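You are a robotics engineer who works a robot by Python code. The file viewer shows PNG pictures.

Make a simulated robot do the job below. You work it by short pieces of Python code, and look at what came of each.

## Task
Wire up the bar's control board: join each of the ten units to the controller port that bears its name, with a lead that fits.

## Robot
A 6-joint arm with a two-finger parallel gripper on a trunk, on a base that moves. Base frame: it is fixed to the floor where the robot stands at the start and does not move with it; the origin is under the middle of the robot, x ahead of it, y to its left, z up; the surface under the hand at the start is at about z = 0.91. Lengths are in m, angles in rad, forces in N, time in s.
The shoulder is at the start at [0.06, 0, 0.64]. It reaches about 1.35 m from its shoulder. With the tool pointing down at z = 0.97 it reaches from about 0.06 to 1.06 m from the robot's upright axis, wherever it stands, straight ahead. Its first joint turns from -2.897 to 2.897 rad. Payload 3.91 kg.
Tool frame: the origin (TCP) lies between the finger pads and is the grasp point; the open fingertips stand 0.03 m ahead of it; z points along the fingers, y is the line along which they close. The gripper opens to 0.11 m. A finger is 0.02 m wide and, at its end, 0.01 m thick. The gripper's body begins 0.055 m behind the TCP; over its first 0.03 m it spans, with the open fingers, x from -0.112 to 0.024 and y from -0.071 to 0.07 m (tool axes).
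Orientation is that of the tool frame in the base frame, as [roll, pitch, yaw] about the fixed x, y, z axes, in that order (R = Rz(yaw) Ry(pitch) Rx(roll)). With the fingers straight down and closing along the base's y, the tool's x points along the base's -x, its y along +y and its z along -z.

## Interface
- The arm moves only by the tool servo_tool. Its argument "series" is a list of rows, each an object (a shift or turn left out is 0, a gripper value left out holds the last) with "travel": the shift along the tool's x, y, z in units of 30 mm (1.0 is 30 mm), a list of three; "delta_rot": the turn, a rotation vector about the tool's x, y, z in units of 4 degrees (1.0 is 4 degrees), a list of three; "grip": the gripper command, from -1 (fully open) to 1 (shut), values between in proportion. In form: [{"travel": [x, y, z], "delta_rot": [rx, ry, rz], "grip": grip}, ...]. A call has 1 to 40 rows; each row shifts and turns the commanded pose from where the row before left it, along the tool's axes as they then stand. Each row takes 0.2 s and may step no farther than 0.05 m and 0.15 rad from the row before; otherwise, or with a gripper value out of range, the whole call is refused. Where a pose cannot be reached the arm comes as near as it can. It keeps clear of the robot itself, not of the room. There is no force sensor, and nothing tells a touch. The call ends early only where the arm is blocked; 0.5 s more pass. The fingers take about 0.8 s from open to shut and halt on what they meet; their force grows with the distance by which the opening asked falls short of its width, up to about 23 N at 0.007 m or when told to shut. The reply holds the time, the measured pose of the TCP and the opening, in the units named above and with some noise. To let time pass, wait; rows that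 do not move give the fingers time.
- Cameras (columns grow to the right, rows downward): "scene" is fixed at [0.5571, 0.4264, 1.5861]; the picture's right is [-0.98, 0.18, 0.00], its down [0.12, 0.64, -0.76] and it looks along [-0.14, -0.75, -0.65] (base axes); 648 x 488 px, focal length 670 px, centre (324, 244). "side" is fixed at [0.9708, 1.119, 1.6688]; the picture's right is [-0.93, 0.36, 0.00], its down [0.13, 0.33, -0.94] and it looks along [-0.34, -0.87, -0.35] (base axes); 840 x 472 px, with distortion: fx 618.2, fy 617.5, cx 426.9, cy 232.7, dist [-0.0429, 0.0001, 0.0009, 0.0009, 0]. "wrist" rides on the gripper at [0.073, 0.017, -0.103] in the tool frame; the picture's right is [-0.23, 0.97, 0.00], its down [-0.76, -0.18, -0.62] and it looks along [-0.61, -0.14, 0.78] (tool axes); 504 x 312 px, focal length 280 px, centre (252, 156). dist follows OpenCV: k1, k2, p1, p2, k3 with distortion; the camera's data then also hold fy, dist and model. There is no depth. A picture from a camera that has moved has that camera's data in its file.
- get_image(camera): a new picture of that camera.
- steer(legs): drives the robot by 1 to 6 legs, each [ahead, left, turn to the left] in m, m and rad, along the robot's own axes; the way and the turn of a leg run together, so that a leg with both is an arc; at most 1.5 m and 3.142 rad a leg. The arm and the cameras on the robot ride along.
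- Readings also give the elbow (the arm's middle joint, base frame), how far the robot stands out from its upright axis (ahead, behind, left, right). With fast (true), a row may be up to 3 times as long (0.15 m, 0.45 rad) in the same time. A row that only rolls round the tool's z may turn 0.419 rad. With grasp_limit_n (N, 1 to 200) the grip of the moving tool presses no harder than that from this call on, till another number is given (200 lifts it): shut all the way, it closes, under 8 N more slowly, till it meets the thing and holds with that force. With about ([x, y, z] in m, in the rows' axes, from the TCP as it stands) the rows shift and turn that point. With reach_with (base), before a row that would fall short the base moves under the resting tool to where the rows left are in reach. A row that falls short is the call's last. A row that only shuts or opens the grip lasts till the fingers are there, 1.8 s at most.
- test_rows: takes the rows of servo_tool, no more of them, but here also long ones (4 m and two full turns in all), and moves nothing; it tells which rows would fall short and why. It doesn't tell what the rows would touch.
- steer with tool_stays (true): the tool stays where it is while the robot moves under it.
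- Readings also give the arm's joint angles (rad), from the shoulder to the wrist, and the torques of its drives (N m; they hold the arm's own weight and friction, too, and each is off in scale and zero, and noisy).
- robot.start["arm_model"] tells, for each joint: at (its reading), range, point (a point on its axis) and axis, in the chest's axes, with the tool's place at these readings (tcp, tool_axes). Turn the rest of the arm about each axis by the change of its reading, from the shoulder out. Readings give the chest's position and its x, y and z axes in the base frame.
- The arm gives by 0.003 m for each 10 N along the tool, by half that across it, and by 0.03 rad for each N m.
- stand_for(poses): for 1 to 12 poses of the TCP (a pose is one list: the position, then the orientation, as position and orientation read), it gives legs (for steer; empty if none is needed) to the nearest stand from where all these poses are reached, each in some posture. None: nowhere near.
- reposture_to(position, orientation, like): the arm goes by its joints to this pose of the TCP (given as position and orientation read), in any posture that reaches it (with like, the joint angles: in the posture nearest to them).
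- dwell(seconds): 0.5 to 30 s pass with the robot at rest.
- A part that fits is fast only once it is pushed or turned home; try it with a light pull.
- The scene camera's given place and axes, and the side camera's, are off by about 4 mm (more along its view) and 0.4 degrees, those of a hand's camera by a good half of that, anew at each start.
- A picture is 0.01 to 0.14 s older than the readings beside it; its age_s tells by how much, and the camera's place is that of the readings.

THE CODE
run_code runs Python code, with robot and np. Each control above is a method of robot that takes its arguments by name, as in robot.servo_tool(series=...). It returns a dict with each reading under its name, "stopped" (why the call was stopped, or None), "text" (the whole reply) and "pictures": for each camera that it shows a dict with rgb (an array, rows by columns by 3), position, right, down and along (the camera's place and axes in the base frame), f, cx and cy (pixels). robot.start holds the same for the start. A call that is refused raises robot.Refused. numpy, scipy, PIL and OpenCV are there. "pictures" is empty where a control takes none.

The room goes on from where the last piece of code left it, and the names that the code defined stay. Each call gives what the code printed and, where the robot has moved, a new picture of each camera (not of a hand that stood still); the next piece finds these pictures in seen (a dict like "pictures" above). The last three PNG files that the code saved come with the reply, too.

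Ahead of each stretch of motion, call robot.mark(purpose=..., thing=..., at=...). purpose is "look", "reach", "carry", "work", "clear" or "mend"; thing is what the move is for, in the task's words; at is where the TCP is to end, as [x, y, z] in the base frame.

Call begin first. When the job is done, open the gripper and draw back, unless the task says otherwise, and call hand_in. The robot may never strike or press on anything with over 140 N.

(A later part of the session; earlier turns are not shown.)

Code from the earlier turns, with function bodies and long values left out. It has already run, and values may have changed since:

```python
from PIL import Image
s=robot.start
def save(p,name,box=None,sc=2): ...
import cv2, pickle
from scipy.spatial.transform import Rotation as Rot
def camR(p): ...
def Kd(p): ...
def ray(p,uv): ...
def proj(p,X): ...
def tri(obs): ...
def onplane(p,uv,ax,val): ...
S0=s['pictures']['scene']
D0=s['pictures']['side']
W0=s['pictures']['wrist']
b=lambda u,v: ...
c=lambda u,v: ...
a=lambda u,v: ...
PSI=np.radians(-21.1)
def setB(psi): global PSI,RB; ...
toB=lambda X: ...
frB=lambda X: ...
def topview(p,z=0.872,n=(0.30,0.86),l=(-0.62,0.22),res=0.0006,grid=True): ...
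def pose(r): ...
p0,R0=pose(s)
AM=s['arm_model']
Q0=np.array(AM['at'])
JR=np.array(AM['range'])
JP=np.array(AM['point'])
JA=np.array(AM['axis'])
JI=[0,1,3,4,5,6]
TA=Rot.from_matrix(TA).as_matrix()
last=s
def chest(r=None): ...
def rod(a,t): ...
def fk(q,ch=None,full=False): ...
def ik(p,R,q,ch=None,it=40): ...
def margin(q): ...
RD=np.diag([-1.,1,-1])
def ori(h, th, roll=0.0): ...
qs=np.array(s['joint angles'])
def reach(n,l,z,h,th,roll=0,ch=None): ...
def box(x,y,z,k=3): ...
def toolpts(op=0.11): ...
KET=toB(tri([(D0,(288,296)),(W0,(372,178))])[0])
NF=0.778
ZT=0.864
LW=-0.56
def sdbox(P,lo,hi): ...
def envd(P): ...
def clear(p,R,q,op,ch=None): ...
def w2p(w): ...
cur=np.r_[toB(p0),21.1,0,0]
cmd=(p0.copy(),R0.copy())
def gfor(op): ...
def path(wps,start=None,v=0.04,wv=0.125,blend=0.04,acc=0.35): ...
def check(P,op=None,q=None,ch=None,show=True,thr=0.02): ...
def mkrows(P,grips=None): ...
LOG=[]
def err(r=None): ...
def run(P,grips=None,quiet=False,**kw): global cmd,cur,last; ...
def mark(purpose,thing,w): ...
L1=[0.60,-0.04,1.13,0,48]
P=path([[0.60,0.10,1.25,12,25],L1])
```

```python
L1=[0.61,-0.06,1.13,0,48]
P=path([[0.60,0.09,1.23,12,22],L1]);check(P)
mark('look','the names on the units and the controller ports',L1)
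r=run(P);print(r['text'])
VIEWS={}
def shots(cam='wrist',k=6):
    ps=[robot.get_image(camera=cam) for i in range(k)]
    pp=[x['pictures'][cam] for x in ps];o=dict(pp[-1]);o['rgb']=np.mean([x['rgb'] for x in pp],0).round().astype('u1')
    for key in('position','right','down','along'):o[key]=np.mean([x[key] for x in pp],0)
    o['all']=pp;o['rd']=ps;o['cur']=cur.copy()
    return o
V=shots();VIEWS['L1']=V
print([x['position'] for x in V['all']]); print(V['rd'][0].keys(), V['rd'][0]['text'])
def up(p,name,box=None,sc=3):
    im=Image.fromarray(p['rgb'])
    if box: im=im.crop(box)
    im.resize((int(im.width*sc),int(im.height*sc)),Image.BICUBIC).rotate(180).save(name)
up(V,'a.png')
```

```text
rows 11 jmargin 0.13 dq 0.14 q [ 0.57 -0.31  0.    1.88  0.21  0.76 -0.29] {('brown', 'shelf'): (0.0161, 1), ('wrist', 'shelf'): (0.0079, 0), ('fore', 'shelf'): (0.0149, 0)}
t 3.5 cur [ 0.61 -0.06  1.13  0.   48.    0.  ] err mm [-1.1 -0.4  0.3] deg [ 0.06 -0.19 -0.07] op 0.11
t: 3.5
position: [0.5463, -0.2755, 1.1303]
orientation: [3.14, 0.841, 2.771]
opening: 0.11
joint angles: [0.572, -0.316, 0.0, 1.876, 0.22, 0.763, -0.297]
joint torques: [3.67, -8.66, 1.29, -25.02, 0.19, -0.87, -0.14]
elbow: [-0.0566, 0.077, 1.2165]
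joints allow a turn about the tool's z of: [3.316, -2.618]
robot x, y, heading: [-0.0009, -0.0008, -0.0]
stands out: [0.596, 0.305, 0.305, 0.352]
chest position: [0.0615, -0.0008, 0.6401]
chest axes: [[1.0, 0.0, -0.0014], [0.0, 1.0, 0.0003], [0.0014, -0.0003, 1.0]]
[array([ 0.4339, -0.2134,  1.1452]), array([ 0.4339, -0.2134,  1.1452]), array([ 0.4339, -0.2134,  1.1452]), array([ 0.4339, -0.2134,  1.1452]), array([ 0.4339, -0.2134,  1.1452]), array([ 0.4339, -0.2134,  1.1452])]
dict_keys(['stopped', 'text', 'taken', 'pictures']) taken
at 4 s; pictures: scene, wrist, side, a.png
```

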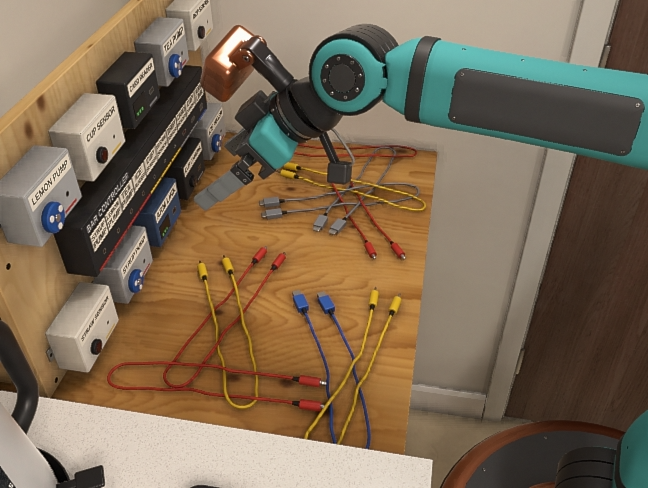

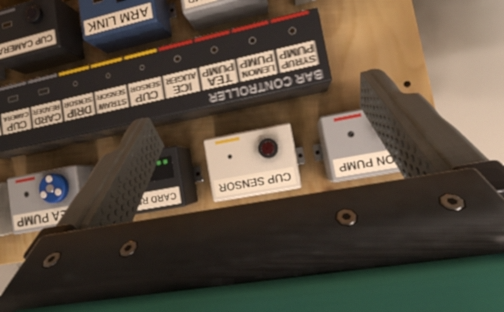

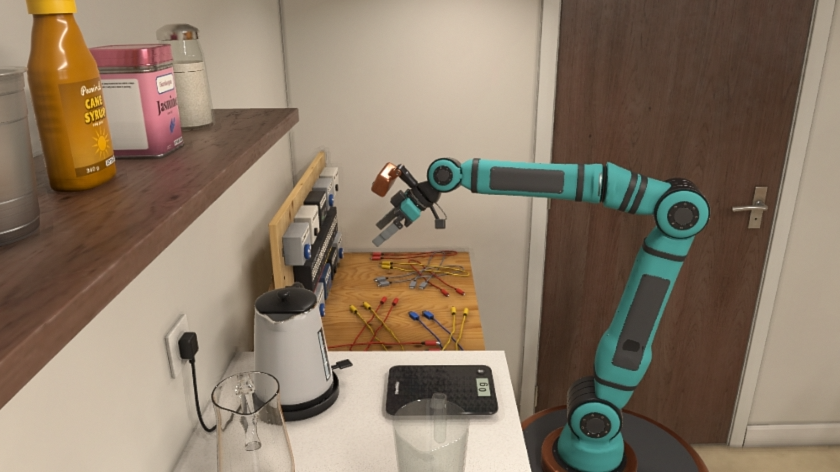

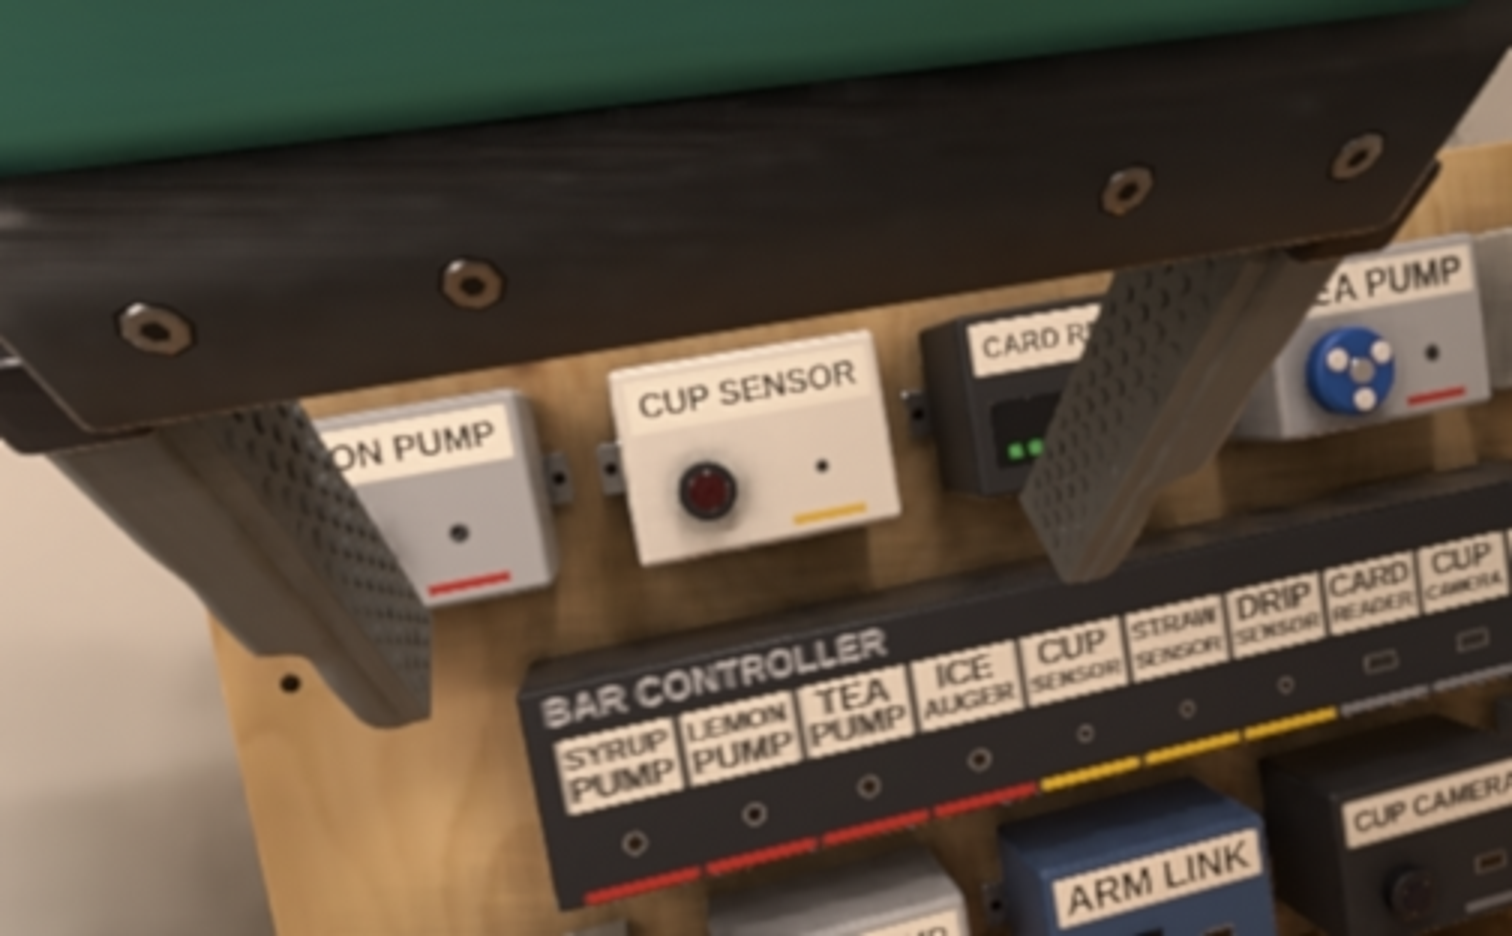

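```python
def sample(p,P,shape):
    Xc=(P-p['position'])@camR(p).T
    K,d=Kd(p);x=Xc[:,0]/Xc[:,2];y=Xc[:,1]/Xc[:,2];r2=x*x+y*y
    xd=x*(1+d[0]*r2+d[1]*r2*r2)+2*d[2]*x*y+d[3]*(r2+2*x*x);yd=y*(1+d[0]*r2+d[1]*r2*r2)+d[2]*(r2+2*y*y)+2*d[3]*x*y
    u=K[0,0]*xd+K[0,2];v=K[1,1]*yd+K[1,2];u[Xc[:,2]<0.01]=-99
    return cv2.remap(p['rgb'],u.reshape(shape).astype('f4'),v.reshape(shape).astype('f4'),cv2.INTER_CUBIC)
def front(p,n=0.78,l=(-0.58,0.14),z=(0.85,1.2),res=0.0005,grid=True,gam=0.8):
    zs=np.arange(z[1],z[0],-res);ls=np.arange(l[1],l[0],-res);L,Z=np.meshgrid(ls,zs)
    im=sample(p,frB(np.stack([np.full(L.size,n),L.ravel(),Z.ravel()],1)),L.shape)
    im=(255*(im/255.)**gam).astype('u1')
    if grid:
        st=0.05 if res>0.0003 else 0.01
        for g in np.arange(np.ceil(z[0]/st)*st,z[1],st):
            yy=int(round((z[1]-g)/res));cv2.line(im,(0,yy),(12,yy),(0,255,255),1);cv2.putText(im,'%.2f'%g,(14,yy+4),0,0.4,(0,255,255),1)
        for g in np.arange(np.ceil(l[0]/st)*st,l[1],st):
            xx=int(round((l[1]-g)/res));cv2.line(im,(xx,0),(xx,12),(0,255,255),1);cv2.putText(im,'%.2f'%g,(xx-16,25),0,0.4,(0,255,255),1)
    return im
S1=shots('scene',8);VIEWS['S1']=S1
print(np.std([x['rgb'].astype(float) for x in S1['all']],0).mean(), np.std([x['rgb'].astype(float) for x in V['all']],0).mean())
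Image.fromarray(np.vstack([front(S1),front(V)])).save('a.png')
save(S1,'b.png',(0,0,270,390),4)
```

```text
0.6900771616306515 6.034651928525824
at 4 s; pictures: a.png, b.png
```

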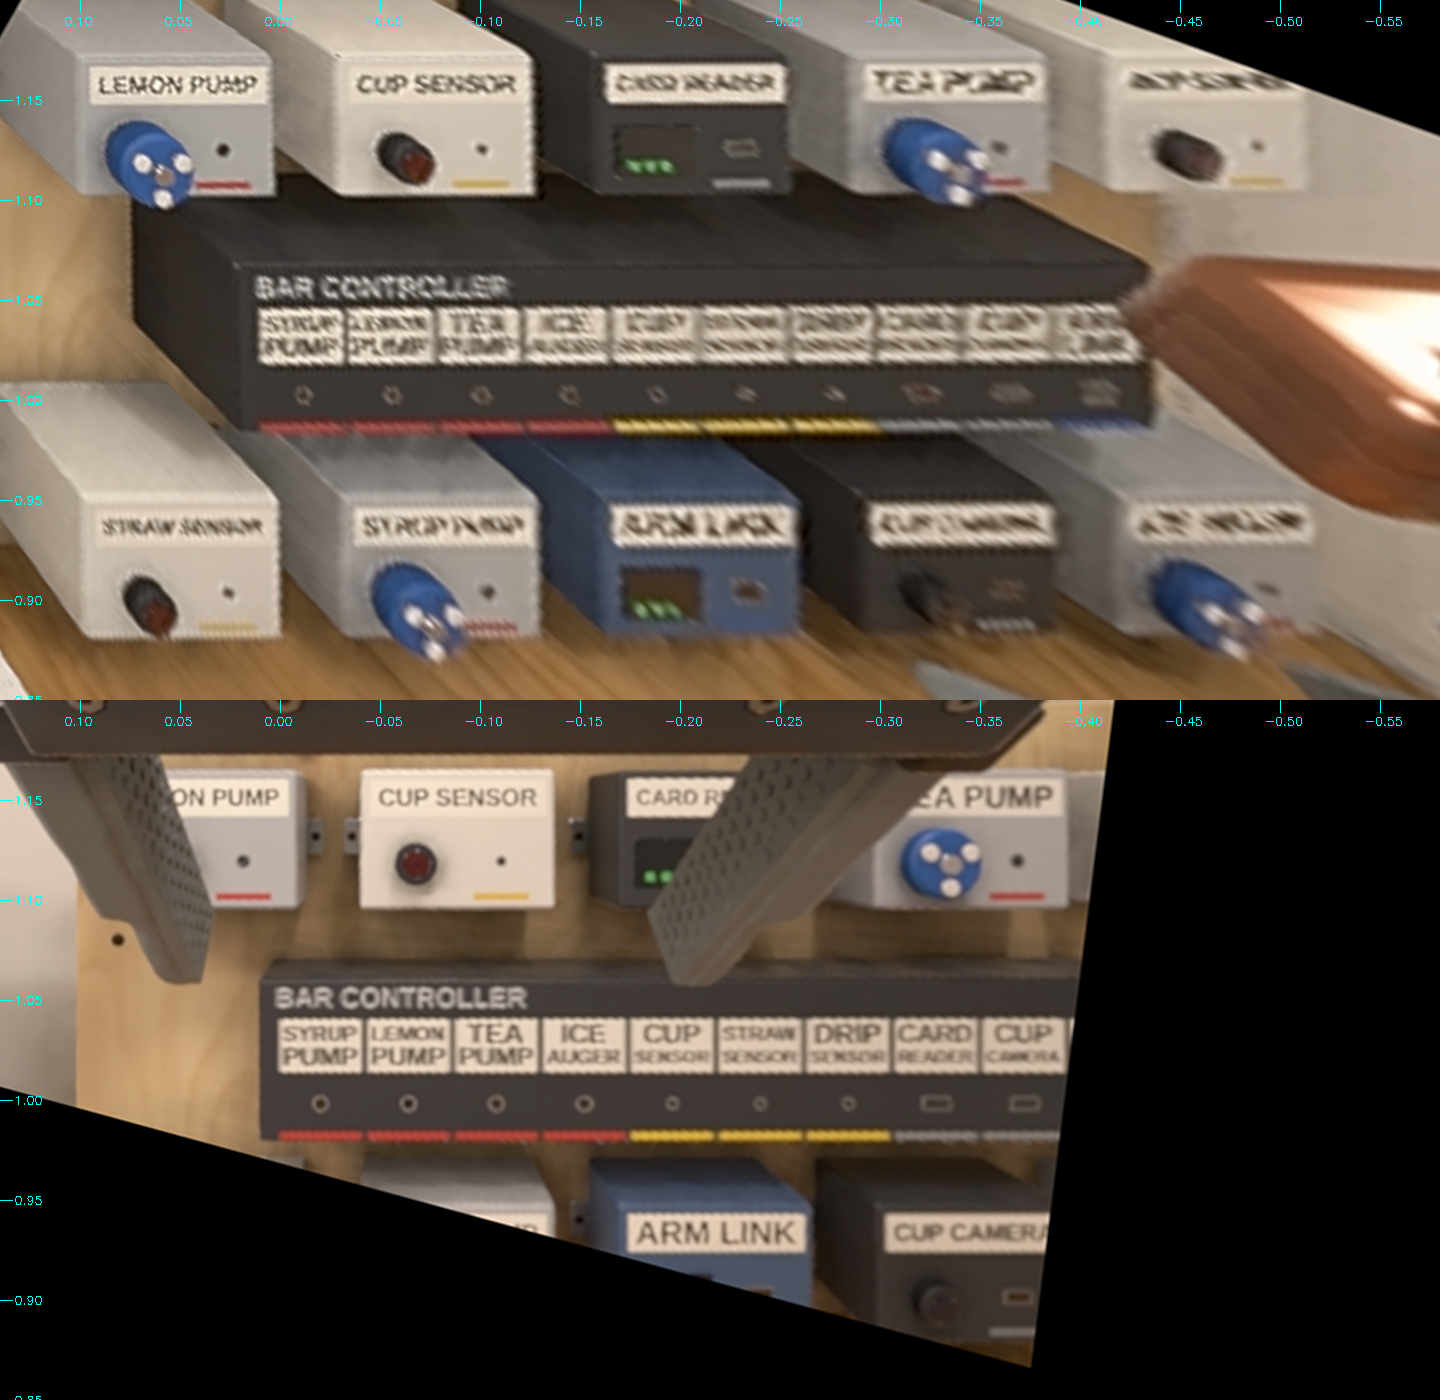

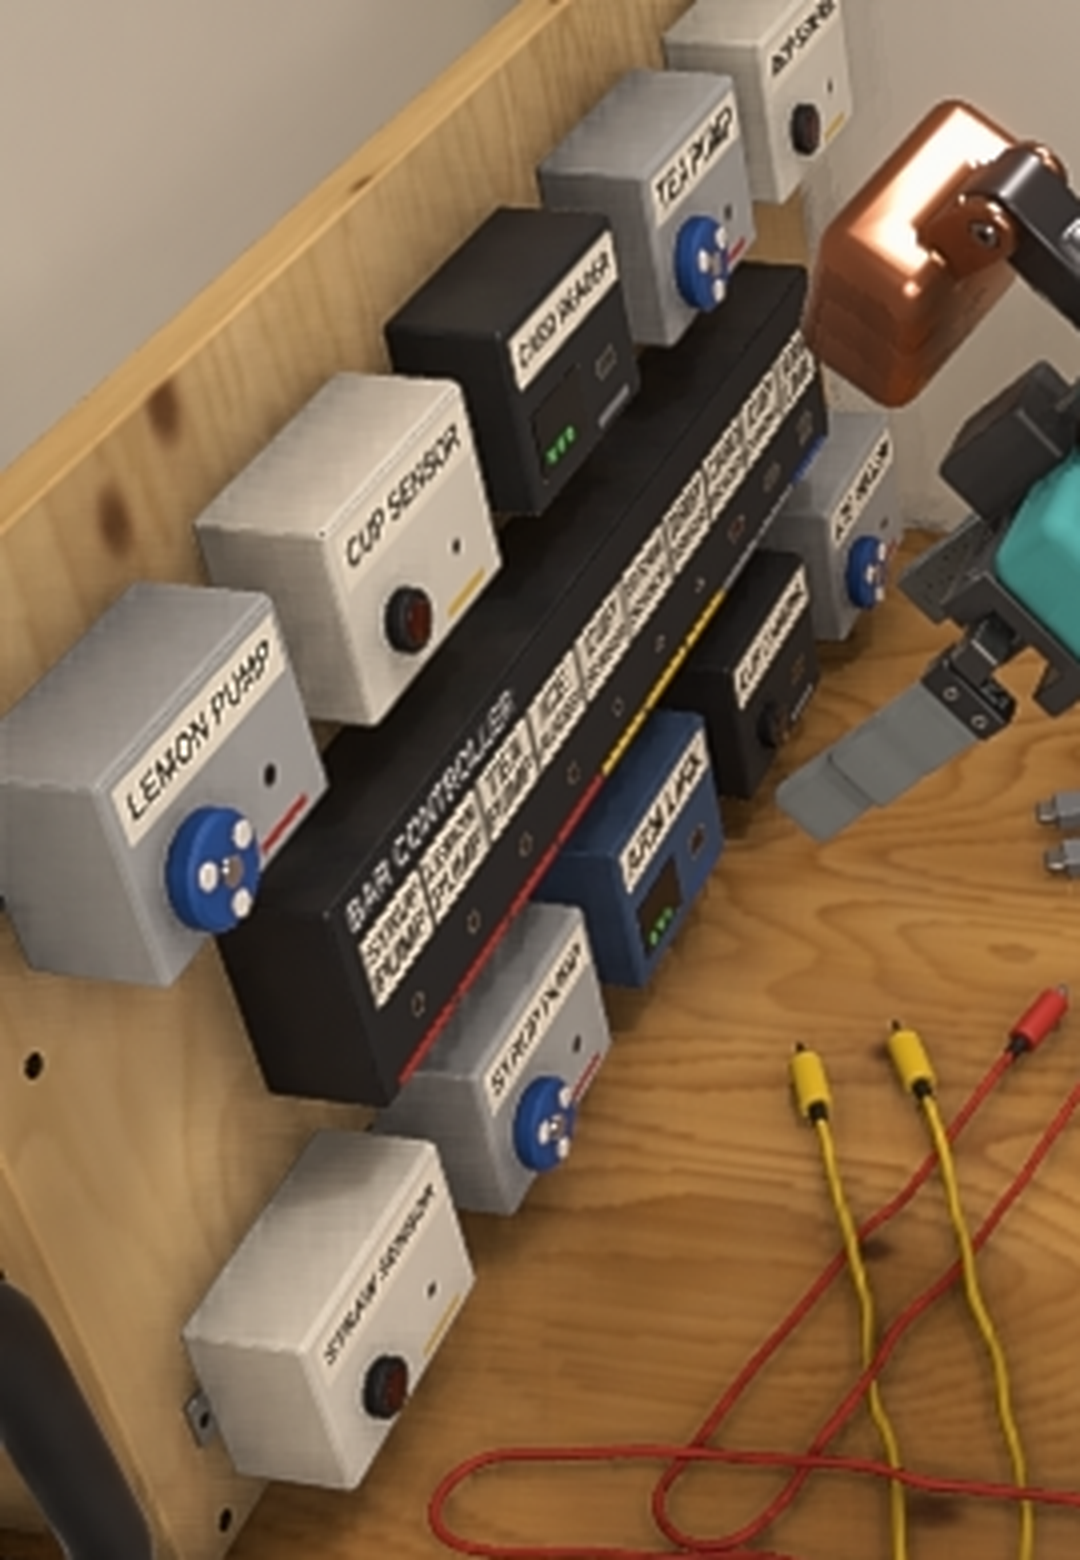

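```python
D1=shots('side',6);VIEWS['D1']=D1
p1,R1=pose(last)
def drawpts(p,pts,box,sc,name,lines=None,base=None):
    im=np.array(Image.fromarray(p['rgb']).crop(box).resize((int((box[2]-box[0])*sc),int((box[3]-box[1])*sc)),Image.BICUBIC))
    f=lambda X:((np.atleast_2d(proj(p,X))+0.5-np.array(box[:2]))*sc-0.5)
    if len(pts):
        for u in f(pts): cv2.circle(im,(int(u[0]),int(u[1])),3,(0,255,0),1)
    for L in lines or []: cv2.polylines(im,[np.round(f(L)*8).astype('i4')],False,(0,255,0),1,cv2.LINE_AA,3)
    if name: Image.fromarray(im).save(name)
    return im
allp=np.vstack(list(toolpts().values()))@R1.T+p1
drawpts(S1,allp,(180,10,400,220),6,'a.png')
drawpts(D1,allp,(360,145,480,255),9,'b.png')
save(S1,'c.png',(380,250,648,488),4)
for uv in [(414,408),(480,417)]: print('floor line scene',toB(onplane(S1,uv,2,0)))
for uv in [(735,447),(838,445)]: print('floor line side',toB(onplane(D1,uv,2,0)))
```

```text
floor line scene [ 0.3296 -0.5824  0.    ]
floor line scene [ 0.145  -0.5865  0.    ]
floor line side [-0.7446 -0.5895  0.    ]
floor line side [-1.1737 -0.589   0.    ]
at 4 s; pictures: a.png, b.png, c.png
```

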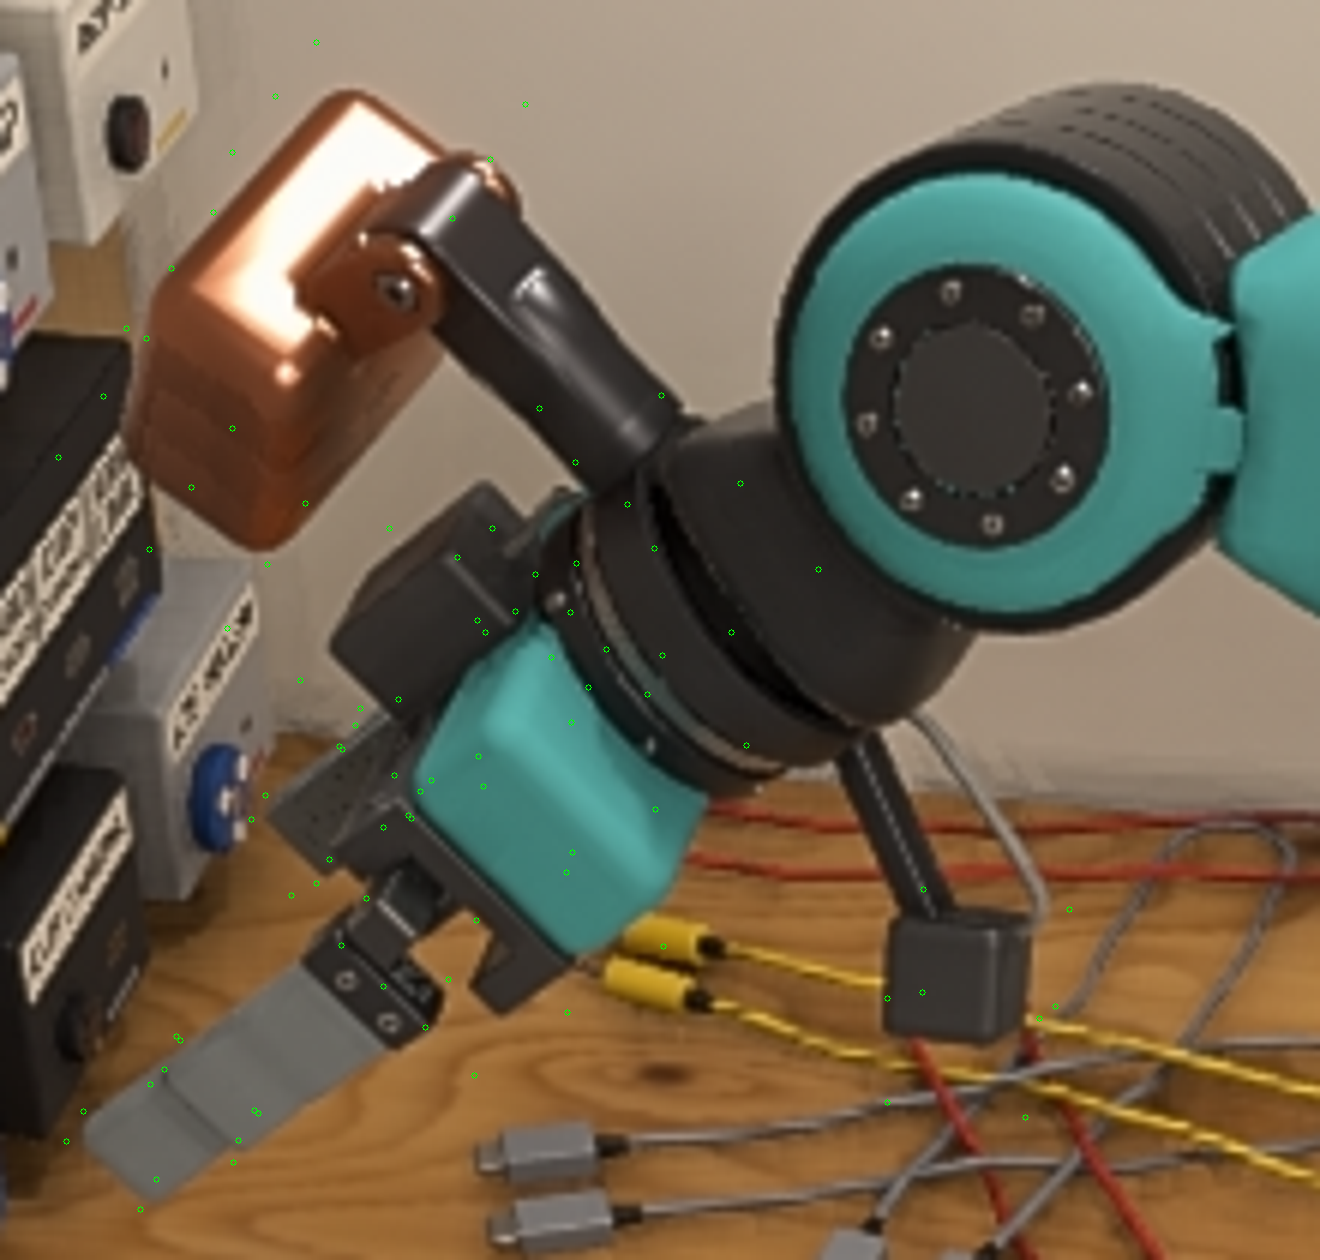

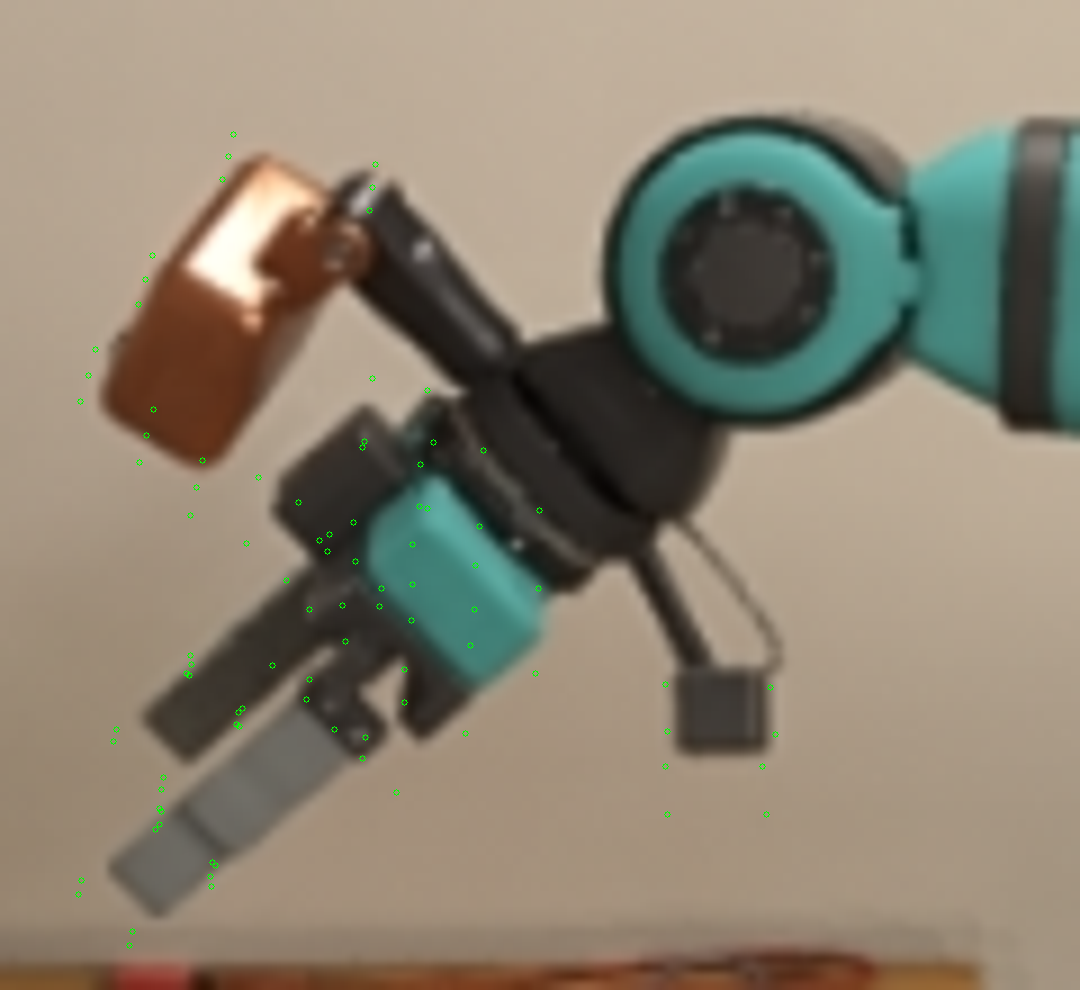

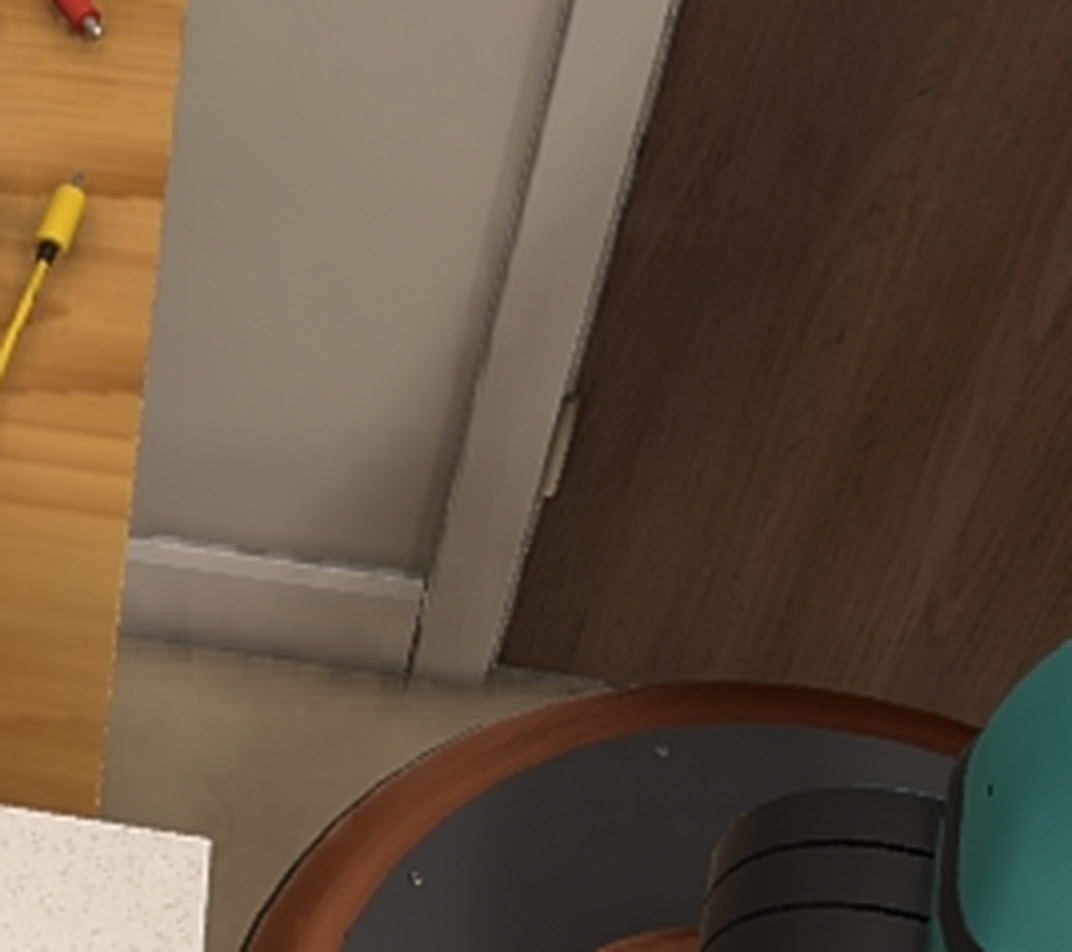

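```python
LW=-0.595;NF=0.782
def toolpts(op=0.11):
    h=op/2
    P={'fing':np.vstack([box((-.01,.01),(h,h+.01),(0,.03),2),box((-.01,.01),(-h-.01,-h),(0,.03),2),box((-.011,.011),(h,h+.016),(-.055,0),2),box((-.011,.011),(-h-.016,-h),(-.055,0),2)]),
       'body':np.vstack([box((-.024,.024),(-.068,.068),(-.105,-.055)),box((-.05,-.02),(-.025,.025),(-.11,-.068),2)]),
       'brown':np.array([[x,y,z] for x,z in [(-.103,-.055),(-.066,-.058),(-.085,-.055),(-.112,-.085),(-.120,-.125),(-.09,-.148)] for y in(-.042,-.02,0,.02,.042)]),
       'cam':np.array([[x,y,z] for x,z in [(.066,-.113),(.084,-.097),(.101,-.117),(.086,-.134)] for y in(.004,.036)])}
    return P
L2=[0.535,-0.355,0.975,13,50]
P=path([[0.56,-0.27,1.06,6,49],L2]);check(P)
mark('reach','grey lead for CUP CAMERA',[0.62,-0.335,0.89])
r=run(P,grips=np.linspace(-1,gfor(0.028),len(P)+1)[1:])
V=shots();VIEWS['L2']=V;up(V,'a.png')
```

```text
rows 11 jmargin 0.58 dq 0.17 q [ 1.27 -0.09  0.    1.98  0.94  1.03 -1.54] {}
t 6.3 cur [ 0.535 -0.355  0.975 13.    50.     0.   ] err mm [-2.8 -0.4  2.9] deg [ 0.07 -0.06  0.06] op 0.0284
at 6 s; pictures: scene, wrist, side, a.png
```

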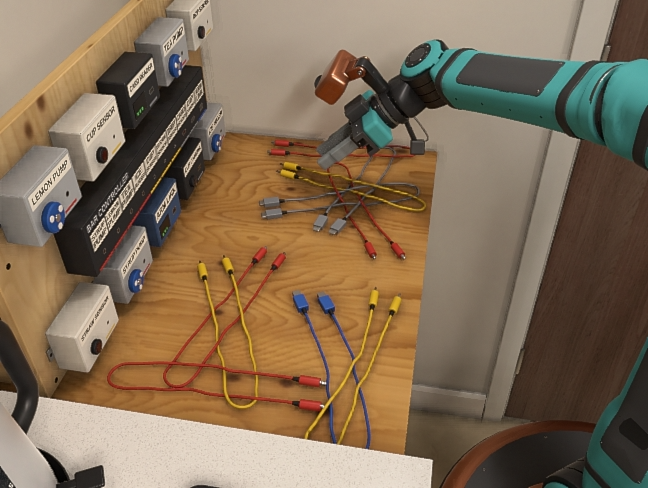

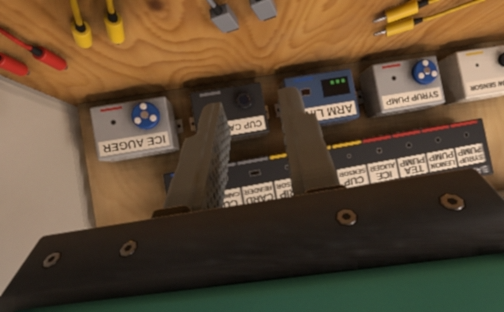

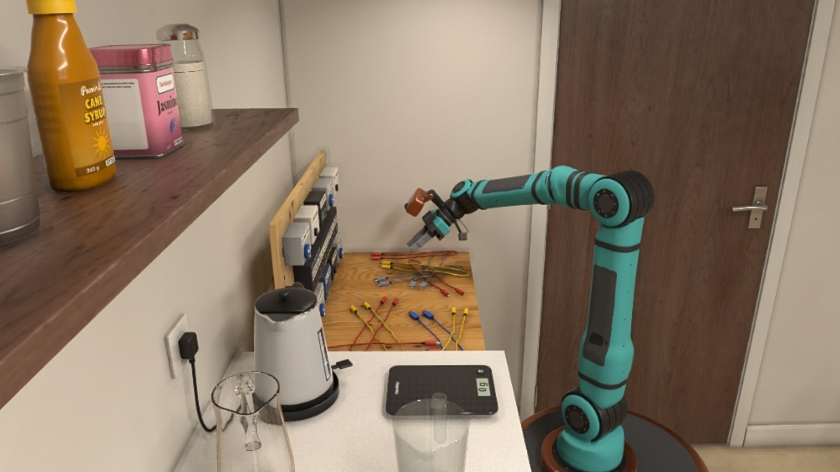

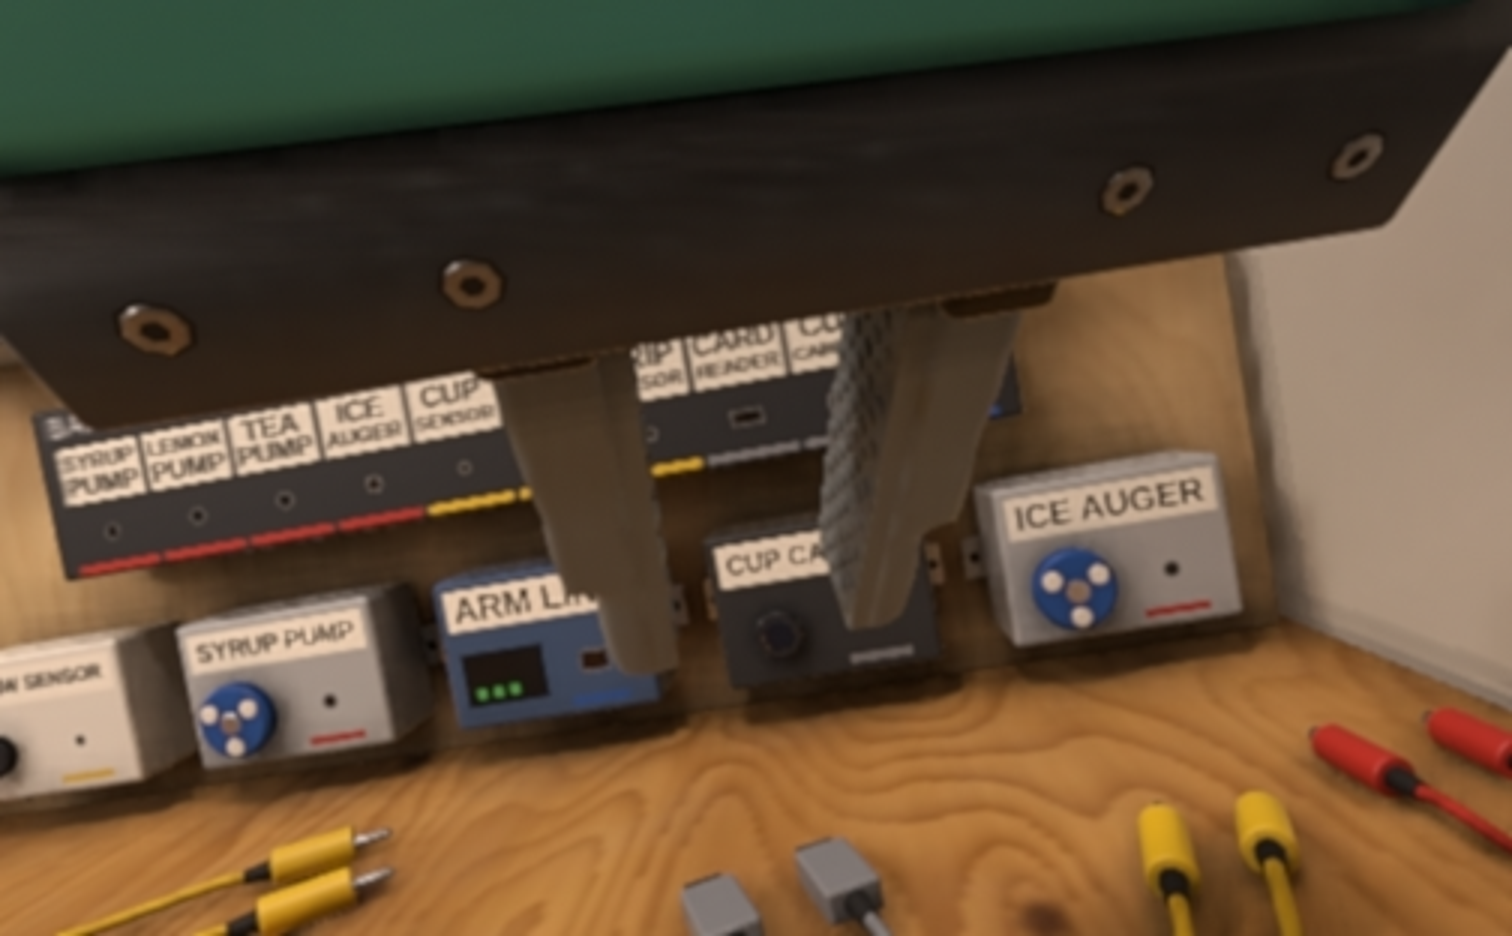

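```python
print(last['text'])
for i in range(4):
    r=robot.dwell(seconds=0.5);print(r['t'],err(r),r['joint angles'])
    g=robot.get_image(camera='wrist')['pictures']['wrist'];p,R=pose(r);print('   ',(g['position']-p)@R, (camR(g)@R).ravel())
last=r
```

```text
t: 6.3
position: [0.3686, -0.5232, 0.9779]
orientation: [3.14, 0.874, 3.0]
opening: 0.0284
joint angles: [1.276, -0.099, 0.0, 1.983, 0.937, 1.04, -1.545]
joint torques: [3.2, -20.85, 1.57, -23.67, 1.04, 0.06, -0.1]
elbow: [0.0562, 0.0141, 1.2317]
joints allow a turn about the tool's z of: [4.538, -1.396]
robot x, y, heading: [-0.0009, -0.0008, -0.0]
stands out: [0.403, 0.305, 0.305, 0.601]
chest position: [0.0613, -0.0014, 0.6389]
chest axes: [[1.0, 0.0, -0.0015], [0.0, 1.0, 0.0016], [0.0015, -0.0016, 1.0]]
6.8 (array([-2.8203, -0.5558,  2.9   ]), array([ 0.0743, -0.0614, -0.    ])) [1.276, -0.099, 0.0, 1.983, 0.937, 1.04, -1.545]
    [ 0.0733  0.0169 -0.1026] [-0.2275  0.9738  0.0032 -0.7627 -0.1762 -0.6222 -0.6053 -0.1439  0.7828]
7.3 (array([-2.8203, -0.5558,  3.    ]), array([ 0.0743, -0.0614, -0.    ])) [1.276, -0.099, 0.0, 1.983, 0.937, 1.04, -1.545]
    [ 0.0733  0.0169 -0.1026] [-0.2275  0.9737  0.0032 -0.7627 -0.1762 -0.6222 -0.6053 -0.1439  0.7828]
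7.8 (array([-2.8203, -0.5558,  3.    ]), array([ 0.0743, -0.0614, -0.    ])) [1.276, -0.099, 0.0, 1.983, 0.937, 1.04, -1.545]
    [ 0.0733  0.0169 -0.1026] [-0.2275  0.9737  0.0032 -0.7627 -0.1762 -0.6222 -0.6053 -0.1439  0.7828]
8.3 (array([-2.8203, -0.5558,  3.    ]), array([ 0.0743, -0.0614, -0.    ])) [1.276, -0.099, 0.0, 1.983, 0.937, 1.04, -1.545]
    [ 0.0733  0.0169 -0.1026] [-0.2275  0.9737  0.0032 -0.7627 -0.1762 -0.6222 -0.6053 -0.1439  0.7828]
at 8 s; pictures: scene, wrist, side
```

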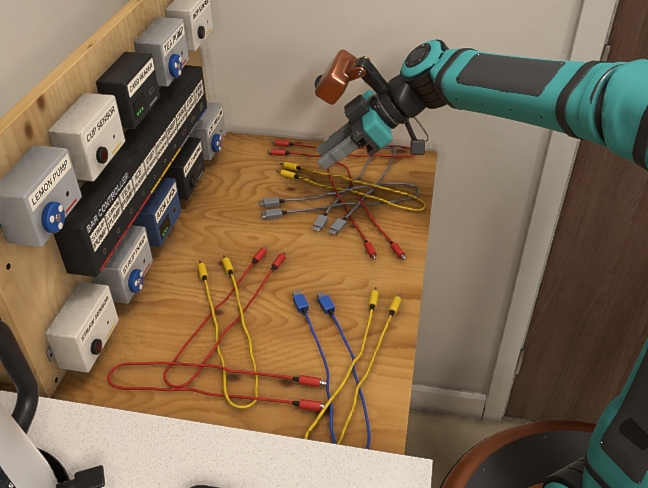

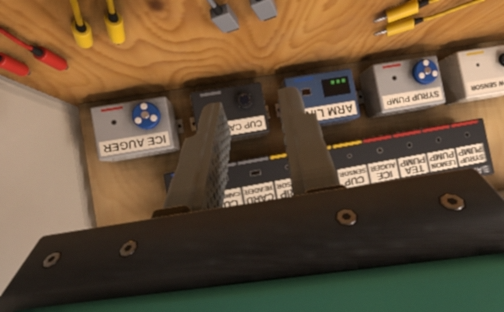

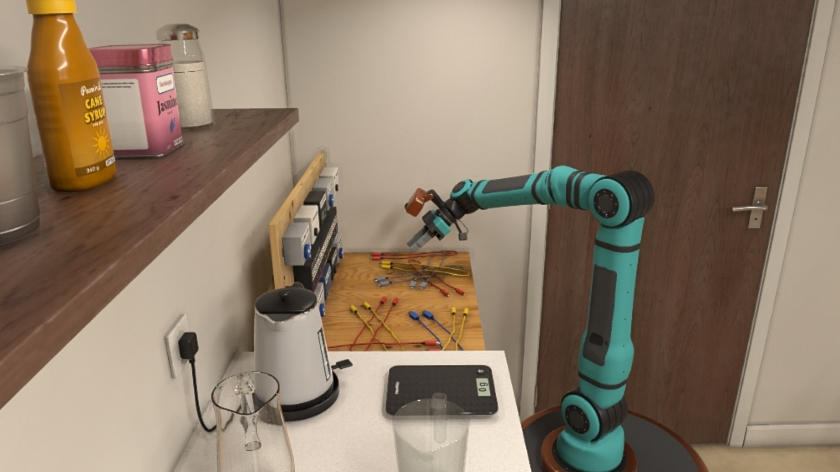

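```python
for r_ in [s]+[x[1] for x in LOG]:
    g=r_['pictures']['wrist'];p,R=pose(r_);print((g['position']-p)@R, (camR(g)@R).ravel(), g['position'])
print(VIEWS['L1']['position'],VIEWS['L2']['position'],repr(g['position'][0]),repr(g['right'][0]))
SOCK={}
for i in range(10): SOCK['c%d'%i]=np.array([-0.020-0.044*i,0.998])
for i in range(5):
    SOCK['t%d'%i]=np.array([0.0185-0.129*i,1.119]);SOCK['b%d'%i]=np.array([0.0185-0.129*i,0.901])
def patch(p,n,l,z,hw,hh,res=0.0002):
    L,Z=np.meshgrid(l-np.arange(-round(hw/res),round(hw/res)+1)*res,z-np.arange(-round(hh/res),round(hh/res)+1)*res)
    q=dict(p);q['rgb']=p['rgb'].astype('f4')
    return sample(q,frB(np.stack([np.full(L.size,n),L.ravel(),Z.ravel()],1)),L.shape)
def symc(p,n,l,z,hw,hh,srch=0.004,res=0.0002):
    # centre of point symmetry near (l,z) on the plane n
    big=patch(p,n,l,z,hw+srch,hh+srch,res);a=round(hw/res);b_=round(hh/res);k=round(srch/res)
    C=np.zeros((2*k+1,2*k+1))
    yy,xx=np.mgrid[-b_:b_+1,-a:a+1];w=np.clip(1.5*(1-np.maximum(abs(yy)/b_,abs(xx)/a))*3,0,1)[...,None]
    for i in range(2*k+1):
        for j in range(2*k+1):
            A=big[i:i+2*b_+1,j:j+2*a+1];A=A-(A*w).sum((0,1))/w.sum()
            C[i,j]=(w*A*A[::-1,::-1]).sum()/((w*A*A).sum()+1e-6+w.sum()*3)
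    i,j=np.unravel_index(C.argmax(),C.shape);sc=C[i,j];di=dj=0
    if 0<i<2*k and 0<j<2*k:
        di=0.5*(C[i-1,j]-C[i+1,j])/(C[i-1,j]-2*sc+C[i+1,j]);dj=0.5*(C[i,j-1]-C[i,j+1])/(C[i,j-1]-2*sc+C[i,j+1])
    else: sc=0
    return l-(j+dj-k)*res,z-(i+di-k)*res,sc
def findall(p,n=None,off=(0,0),names=None,name=None,srch=0.004,thr=0.6):
    n=NF if n is None else n;out={};tiles=[]
    for k,(l,z) in SOCK.items():
        if names and k not in names: continue
        l+=off[0];z+=off[1];uv=proj(p,frB([n,l,z]));H,W=p['rgb'].shape[:2]
        if (frB([n,l,z])-p['position'])@p['along']<0.02 or not(4<uv[0]<W-4 and 4<uv[1]<H-4):continue
        flat=k in('c7','c8','c9','t2','b2','b3')
        l2,z2,sc=symc(p,n,l,z,0.0105 if flat else 0.0065,0.0065,srch)
        t=np.clip(255*(np.clip(patch(p,n,l2,z2,0.016,0.016),0,255)/255)**0.6,0,255).astype('u1').copy()
        cv2.drawMarker(t,(80,80),(0,255,0),0,8,1);cv2.putText(t,'%s %.2f'%(k,sc),(2,12),0,0.45,(0,255,255),1);tiles.append(t)
        if sc>thr: out[k]=(proj(p,frB([n,l2,z2])),l2,z2,sc)
    while len(tiles)%8: tiles.append(np.zeros_like(tiles[0]))
    im=np.vstack([np.hstack(tiles[i:i+8]) for i in range(0,len(tiles),8)]) if tiles else None
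    if name and tiles: Image.fromarray(im).save(name)
    return out
F1=findall(VIEWS['L1'],name='a.png');F2=findall(VIEWS['L2'],name='b.png');FS=findall(S1,n=0.78,off=(0.008,0.005),name='c.png',thr=0.4)
for F in(F1,F2,FS): print({k:(round(v[1],4),round(v[2],4)) for k,v in F.items()})
```

```text
[ 0.0743  0.0175 -0.1032] [-0.2286  0.9736  0.0025 -0.7627 -0.1775 -0.6218 -0.6049 -0.144   0.7831] [ 0.5941 -0.0455  1.3569]
Traceback (most recent call last):
  File "code11", line 3, in <module>
    g=r_['pictures']['wrist'];p,R=pose(r_);print((g['position']-p)@R, (camR(g)@R).ravel(), g['position'])
      ~~~~~~~~~~~~~~^^^^^^^^^
KeyError: 'wrist'
at 8 s; pictures: none, as the robot has not moved
```

```python
for g,r_ in [(VIEWS['L1'],LOG[0][1]),(VIEWS['L2'],LOG[1][1])]:
    p,R=pose(r_);print((g['position']-p)@R, (camR(g)@R).ravel(), repr(g['position'][0]))
SOCK={}
for i in range(10): SOCK['c%d'%i]=np.array([-0.020-0.044*i,0.998])
for i in range(5):
    SOCK['t%d'%i]=np.array([0.0185-0.129*i,1.119]);SOCK['b%d'%i]=np.array([0.0185-0.129*i,0.901])
def patch(p,n,l,z,hw,hh,res=0.0002):
    L,Z=np.meshgrid(l-np.arange(-round(hw/res),round(hw/res)+1)*res,z-np.arange(-round(hh/res),round(hh/res)+1)*res)
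    q=dict(p);q['rgb']=p['rgb'].astype('f4')
    return sample(q,frB(np.stack([np.full(L.size,n),L.ravel(),Z.ravel()],1)),L.shape)
def symc(p,n,l,z,hw,hh,srch=0.004,res=0.0002):
    big=patch(p,n,l,z,hw+srch+res,hh+srch+res,res);a=round(hw/res);b_=round(hh/res);k=round(srch/res)
    cy,cx=big.shape[0]//2,big.shape[1]//2
    C=np.zeros((2*k+1,2*k+1))
    yy,xx=np.mgrid[-b_:b_+1,-a:a+1];w=np.clip((1-np.maximum(abs(yy)/b_,abs(xx)/a))*4.5,0,1)[...,None].astype('f4');ws=w.sum()
    for i in range(2*k+1):
        for j in range(2*k+1):
            A=big[cy+i-k-b_:cy+i-k+b_+1,cx+j-k-a:cx+j-k+a+1];A=A-(A*w).sum((0,1))/ws;wA=w*A
            C[i,j]=(wA*A[::-1,::-1]).sum()/((wA*A).sum()+ws*3)
    i,j=np.unravel_index(C.argmax(),C.shape);sc=C[i,j];di=dj=0
    if 0<i<2*k and 0<j<2*k:
        di=0.5*(C[i-1,j]-C[i+1,j])/(C[i-1,j]-2*sc+C[i+1,j]);dj=0.5*(C[i,j-1]-C[i,j+1])/(C[i,j-1]-2*sc+C[i,j+1])
    else: sc=0
    return l-(j+dj-k)*res,z-(i+di-k)*res,sc
def findall(p,n=None,off=(0,0),names=None,name=None,srch=0.004,thr=0.6):
    n=NF if n is None else n;out={};tiles=[]
    for k,(l,z) in SOCK.items():
        if names and k not in names: continue
        l+=off[0];z+=off[1];uv=proj(p,frB([n,l,z]));H,W=p['rgb'].shape[:2]
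        if (frB([n,l,z])-p['position'])@p['along']<0.02 or not(4<uv[0]<W-4 and 4<uv[1]<H-4):continue
        flat=k in('c7','c8','c9','t2','b2','b3')
        l2,z2,sc=symc(p,n,l,z,0.0105 if flat else 0.0065,0.0065,srch)
        t=np.clip(255*(np.clip(patch(p,n,l2,z2,0.016,0.016),0,255)/255)**0.6,0,255).astype('u1').copy()
        cv2.drawMarker(t,(80,80),(0,255,0),0,8,1);cv2.putText(t,'%s %.2f'%(k,sc),(2,12),0,0.45,(0,255,255),1);tiles.append(t)
        if sc>thr: out[k]=(proj(p,frB([n,l2,z2])),l2,z2,sc)
    while len(tiles)%8: tiles.append(np.zeros_like(tiles[0]))
    im=np.vstack([np.hstack(tiles[i:i+8]) for i in range(0,len(tiles),8)]) if tiles else None
    if name and tiles: Image.fromarray(im).save(name)
    return out
F1=findall(VIEWS['L1'],name='a.png');F2=findall(VIEWS['L2'],name='b.png');FS=findall(S1,n=0.78,off=(0.008,0.005),name='c.png',thr=0.4)
for F in(F1,F2,FS): print({k:(round(float(v[1]),4),round(float(v[2]),4)) for k,v in F.items()})
```

```text
[ 0.0737  0.0173 -0.1048] [-0.2263  0.974   0.0003 -0.7627 -0.177  -0.6221 -0.6059 -0.1411  0.7828] np.float64(0.4339)
[ 0.0732  0.0168 -0.1026] [-0.2269  0.9738  0.0027 -0.7627 -0.176  -0.6223 -0.6057 -0.1433  0.7827] np.float64(0.24649999999999997)
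{'c0': (-0.0199, 0.9974), 'c1': (-0.0642, 0.9974), 'c2': (-0.1084, 0.9973), 'c3': (-0.1528, 0.9973), 'c4': (-0.1971, 0.9975), 'c5': (-0.2413, 0.9974), 'c6': (-0.2856, 0.9974), 'c7': (-0.33, 0.9975), 'c8': (-0.3745, 0.9974), 't0': (0.019, 1.1194), 't1': (-0.1108, 1.1194), 't3': (-0.3707, 1.1195), 'b3': (-0.3711, 0.9)}
{}
{'c0': (-0.0116, 1.0024), 'c1': (-0.056, 1.0025), 'c2': (-0.1006, 1.0024), 'c3': (-0.1446, 1.0026), 'c4': (-0.1886, 1.0027), 'c5': (-0.2329, 1.0032), 'c6': (-0.2787, 1.003), 'c7': (-0.3214, 1.0038), 'c8': (-0.3651, 1.0036), 'c9': (-0.4096, 1.0035), 't0': (0.0287, 1.1251), 'b0': (0.0259, 0.9037), 't1': (-0.1008, 1.1256), 'b1': (-0.1038, 0.9041), 't2': (-0.2304, 1.1261), 'b2': (-0.234, 0.9043), 't3': (-0.3595, 1.1264), 'b3': (-0.3636, 0.9052), 't4': (-0.4886, 1.1271)}
at 8 s; pictures: a.png, b.png, c.png
```

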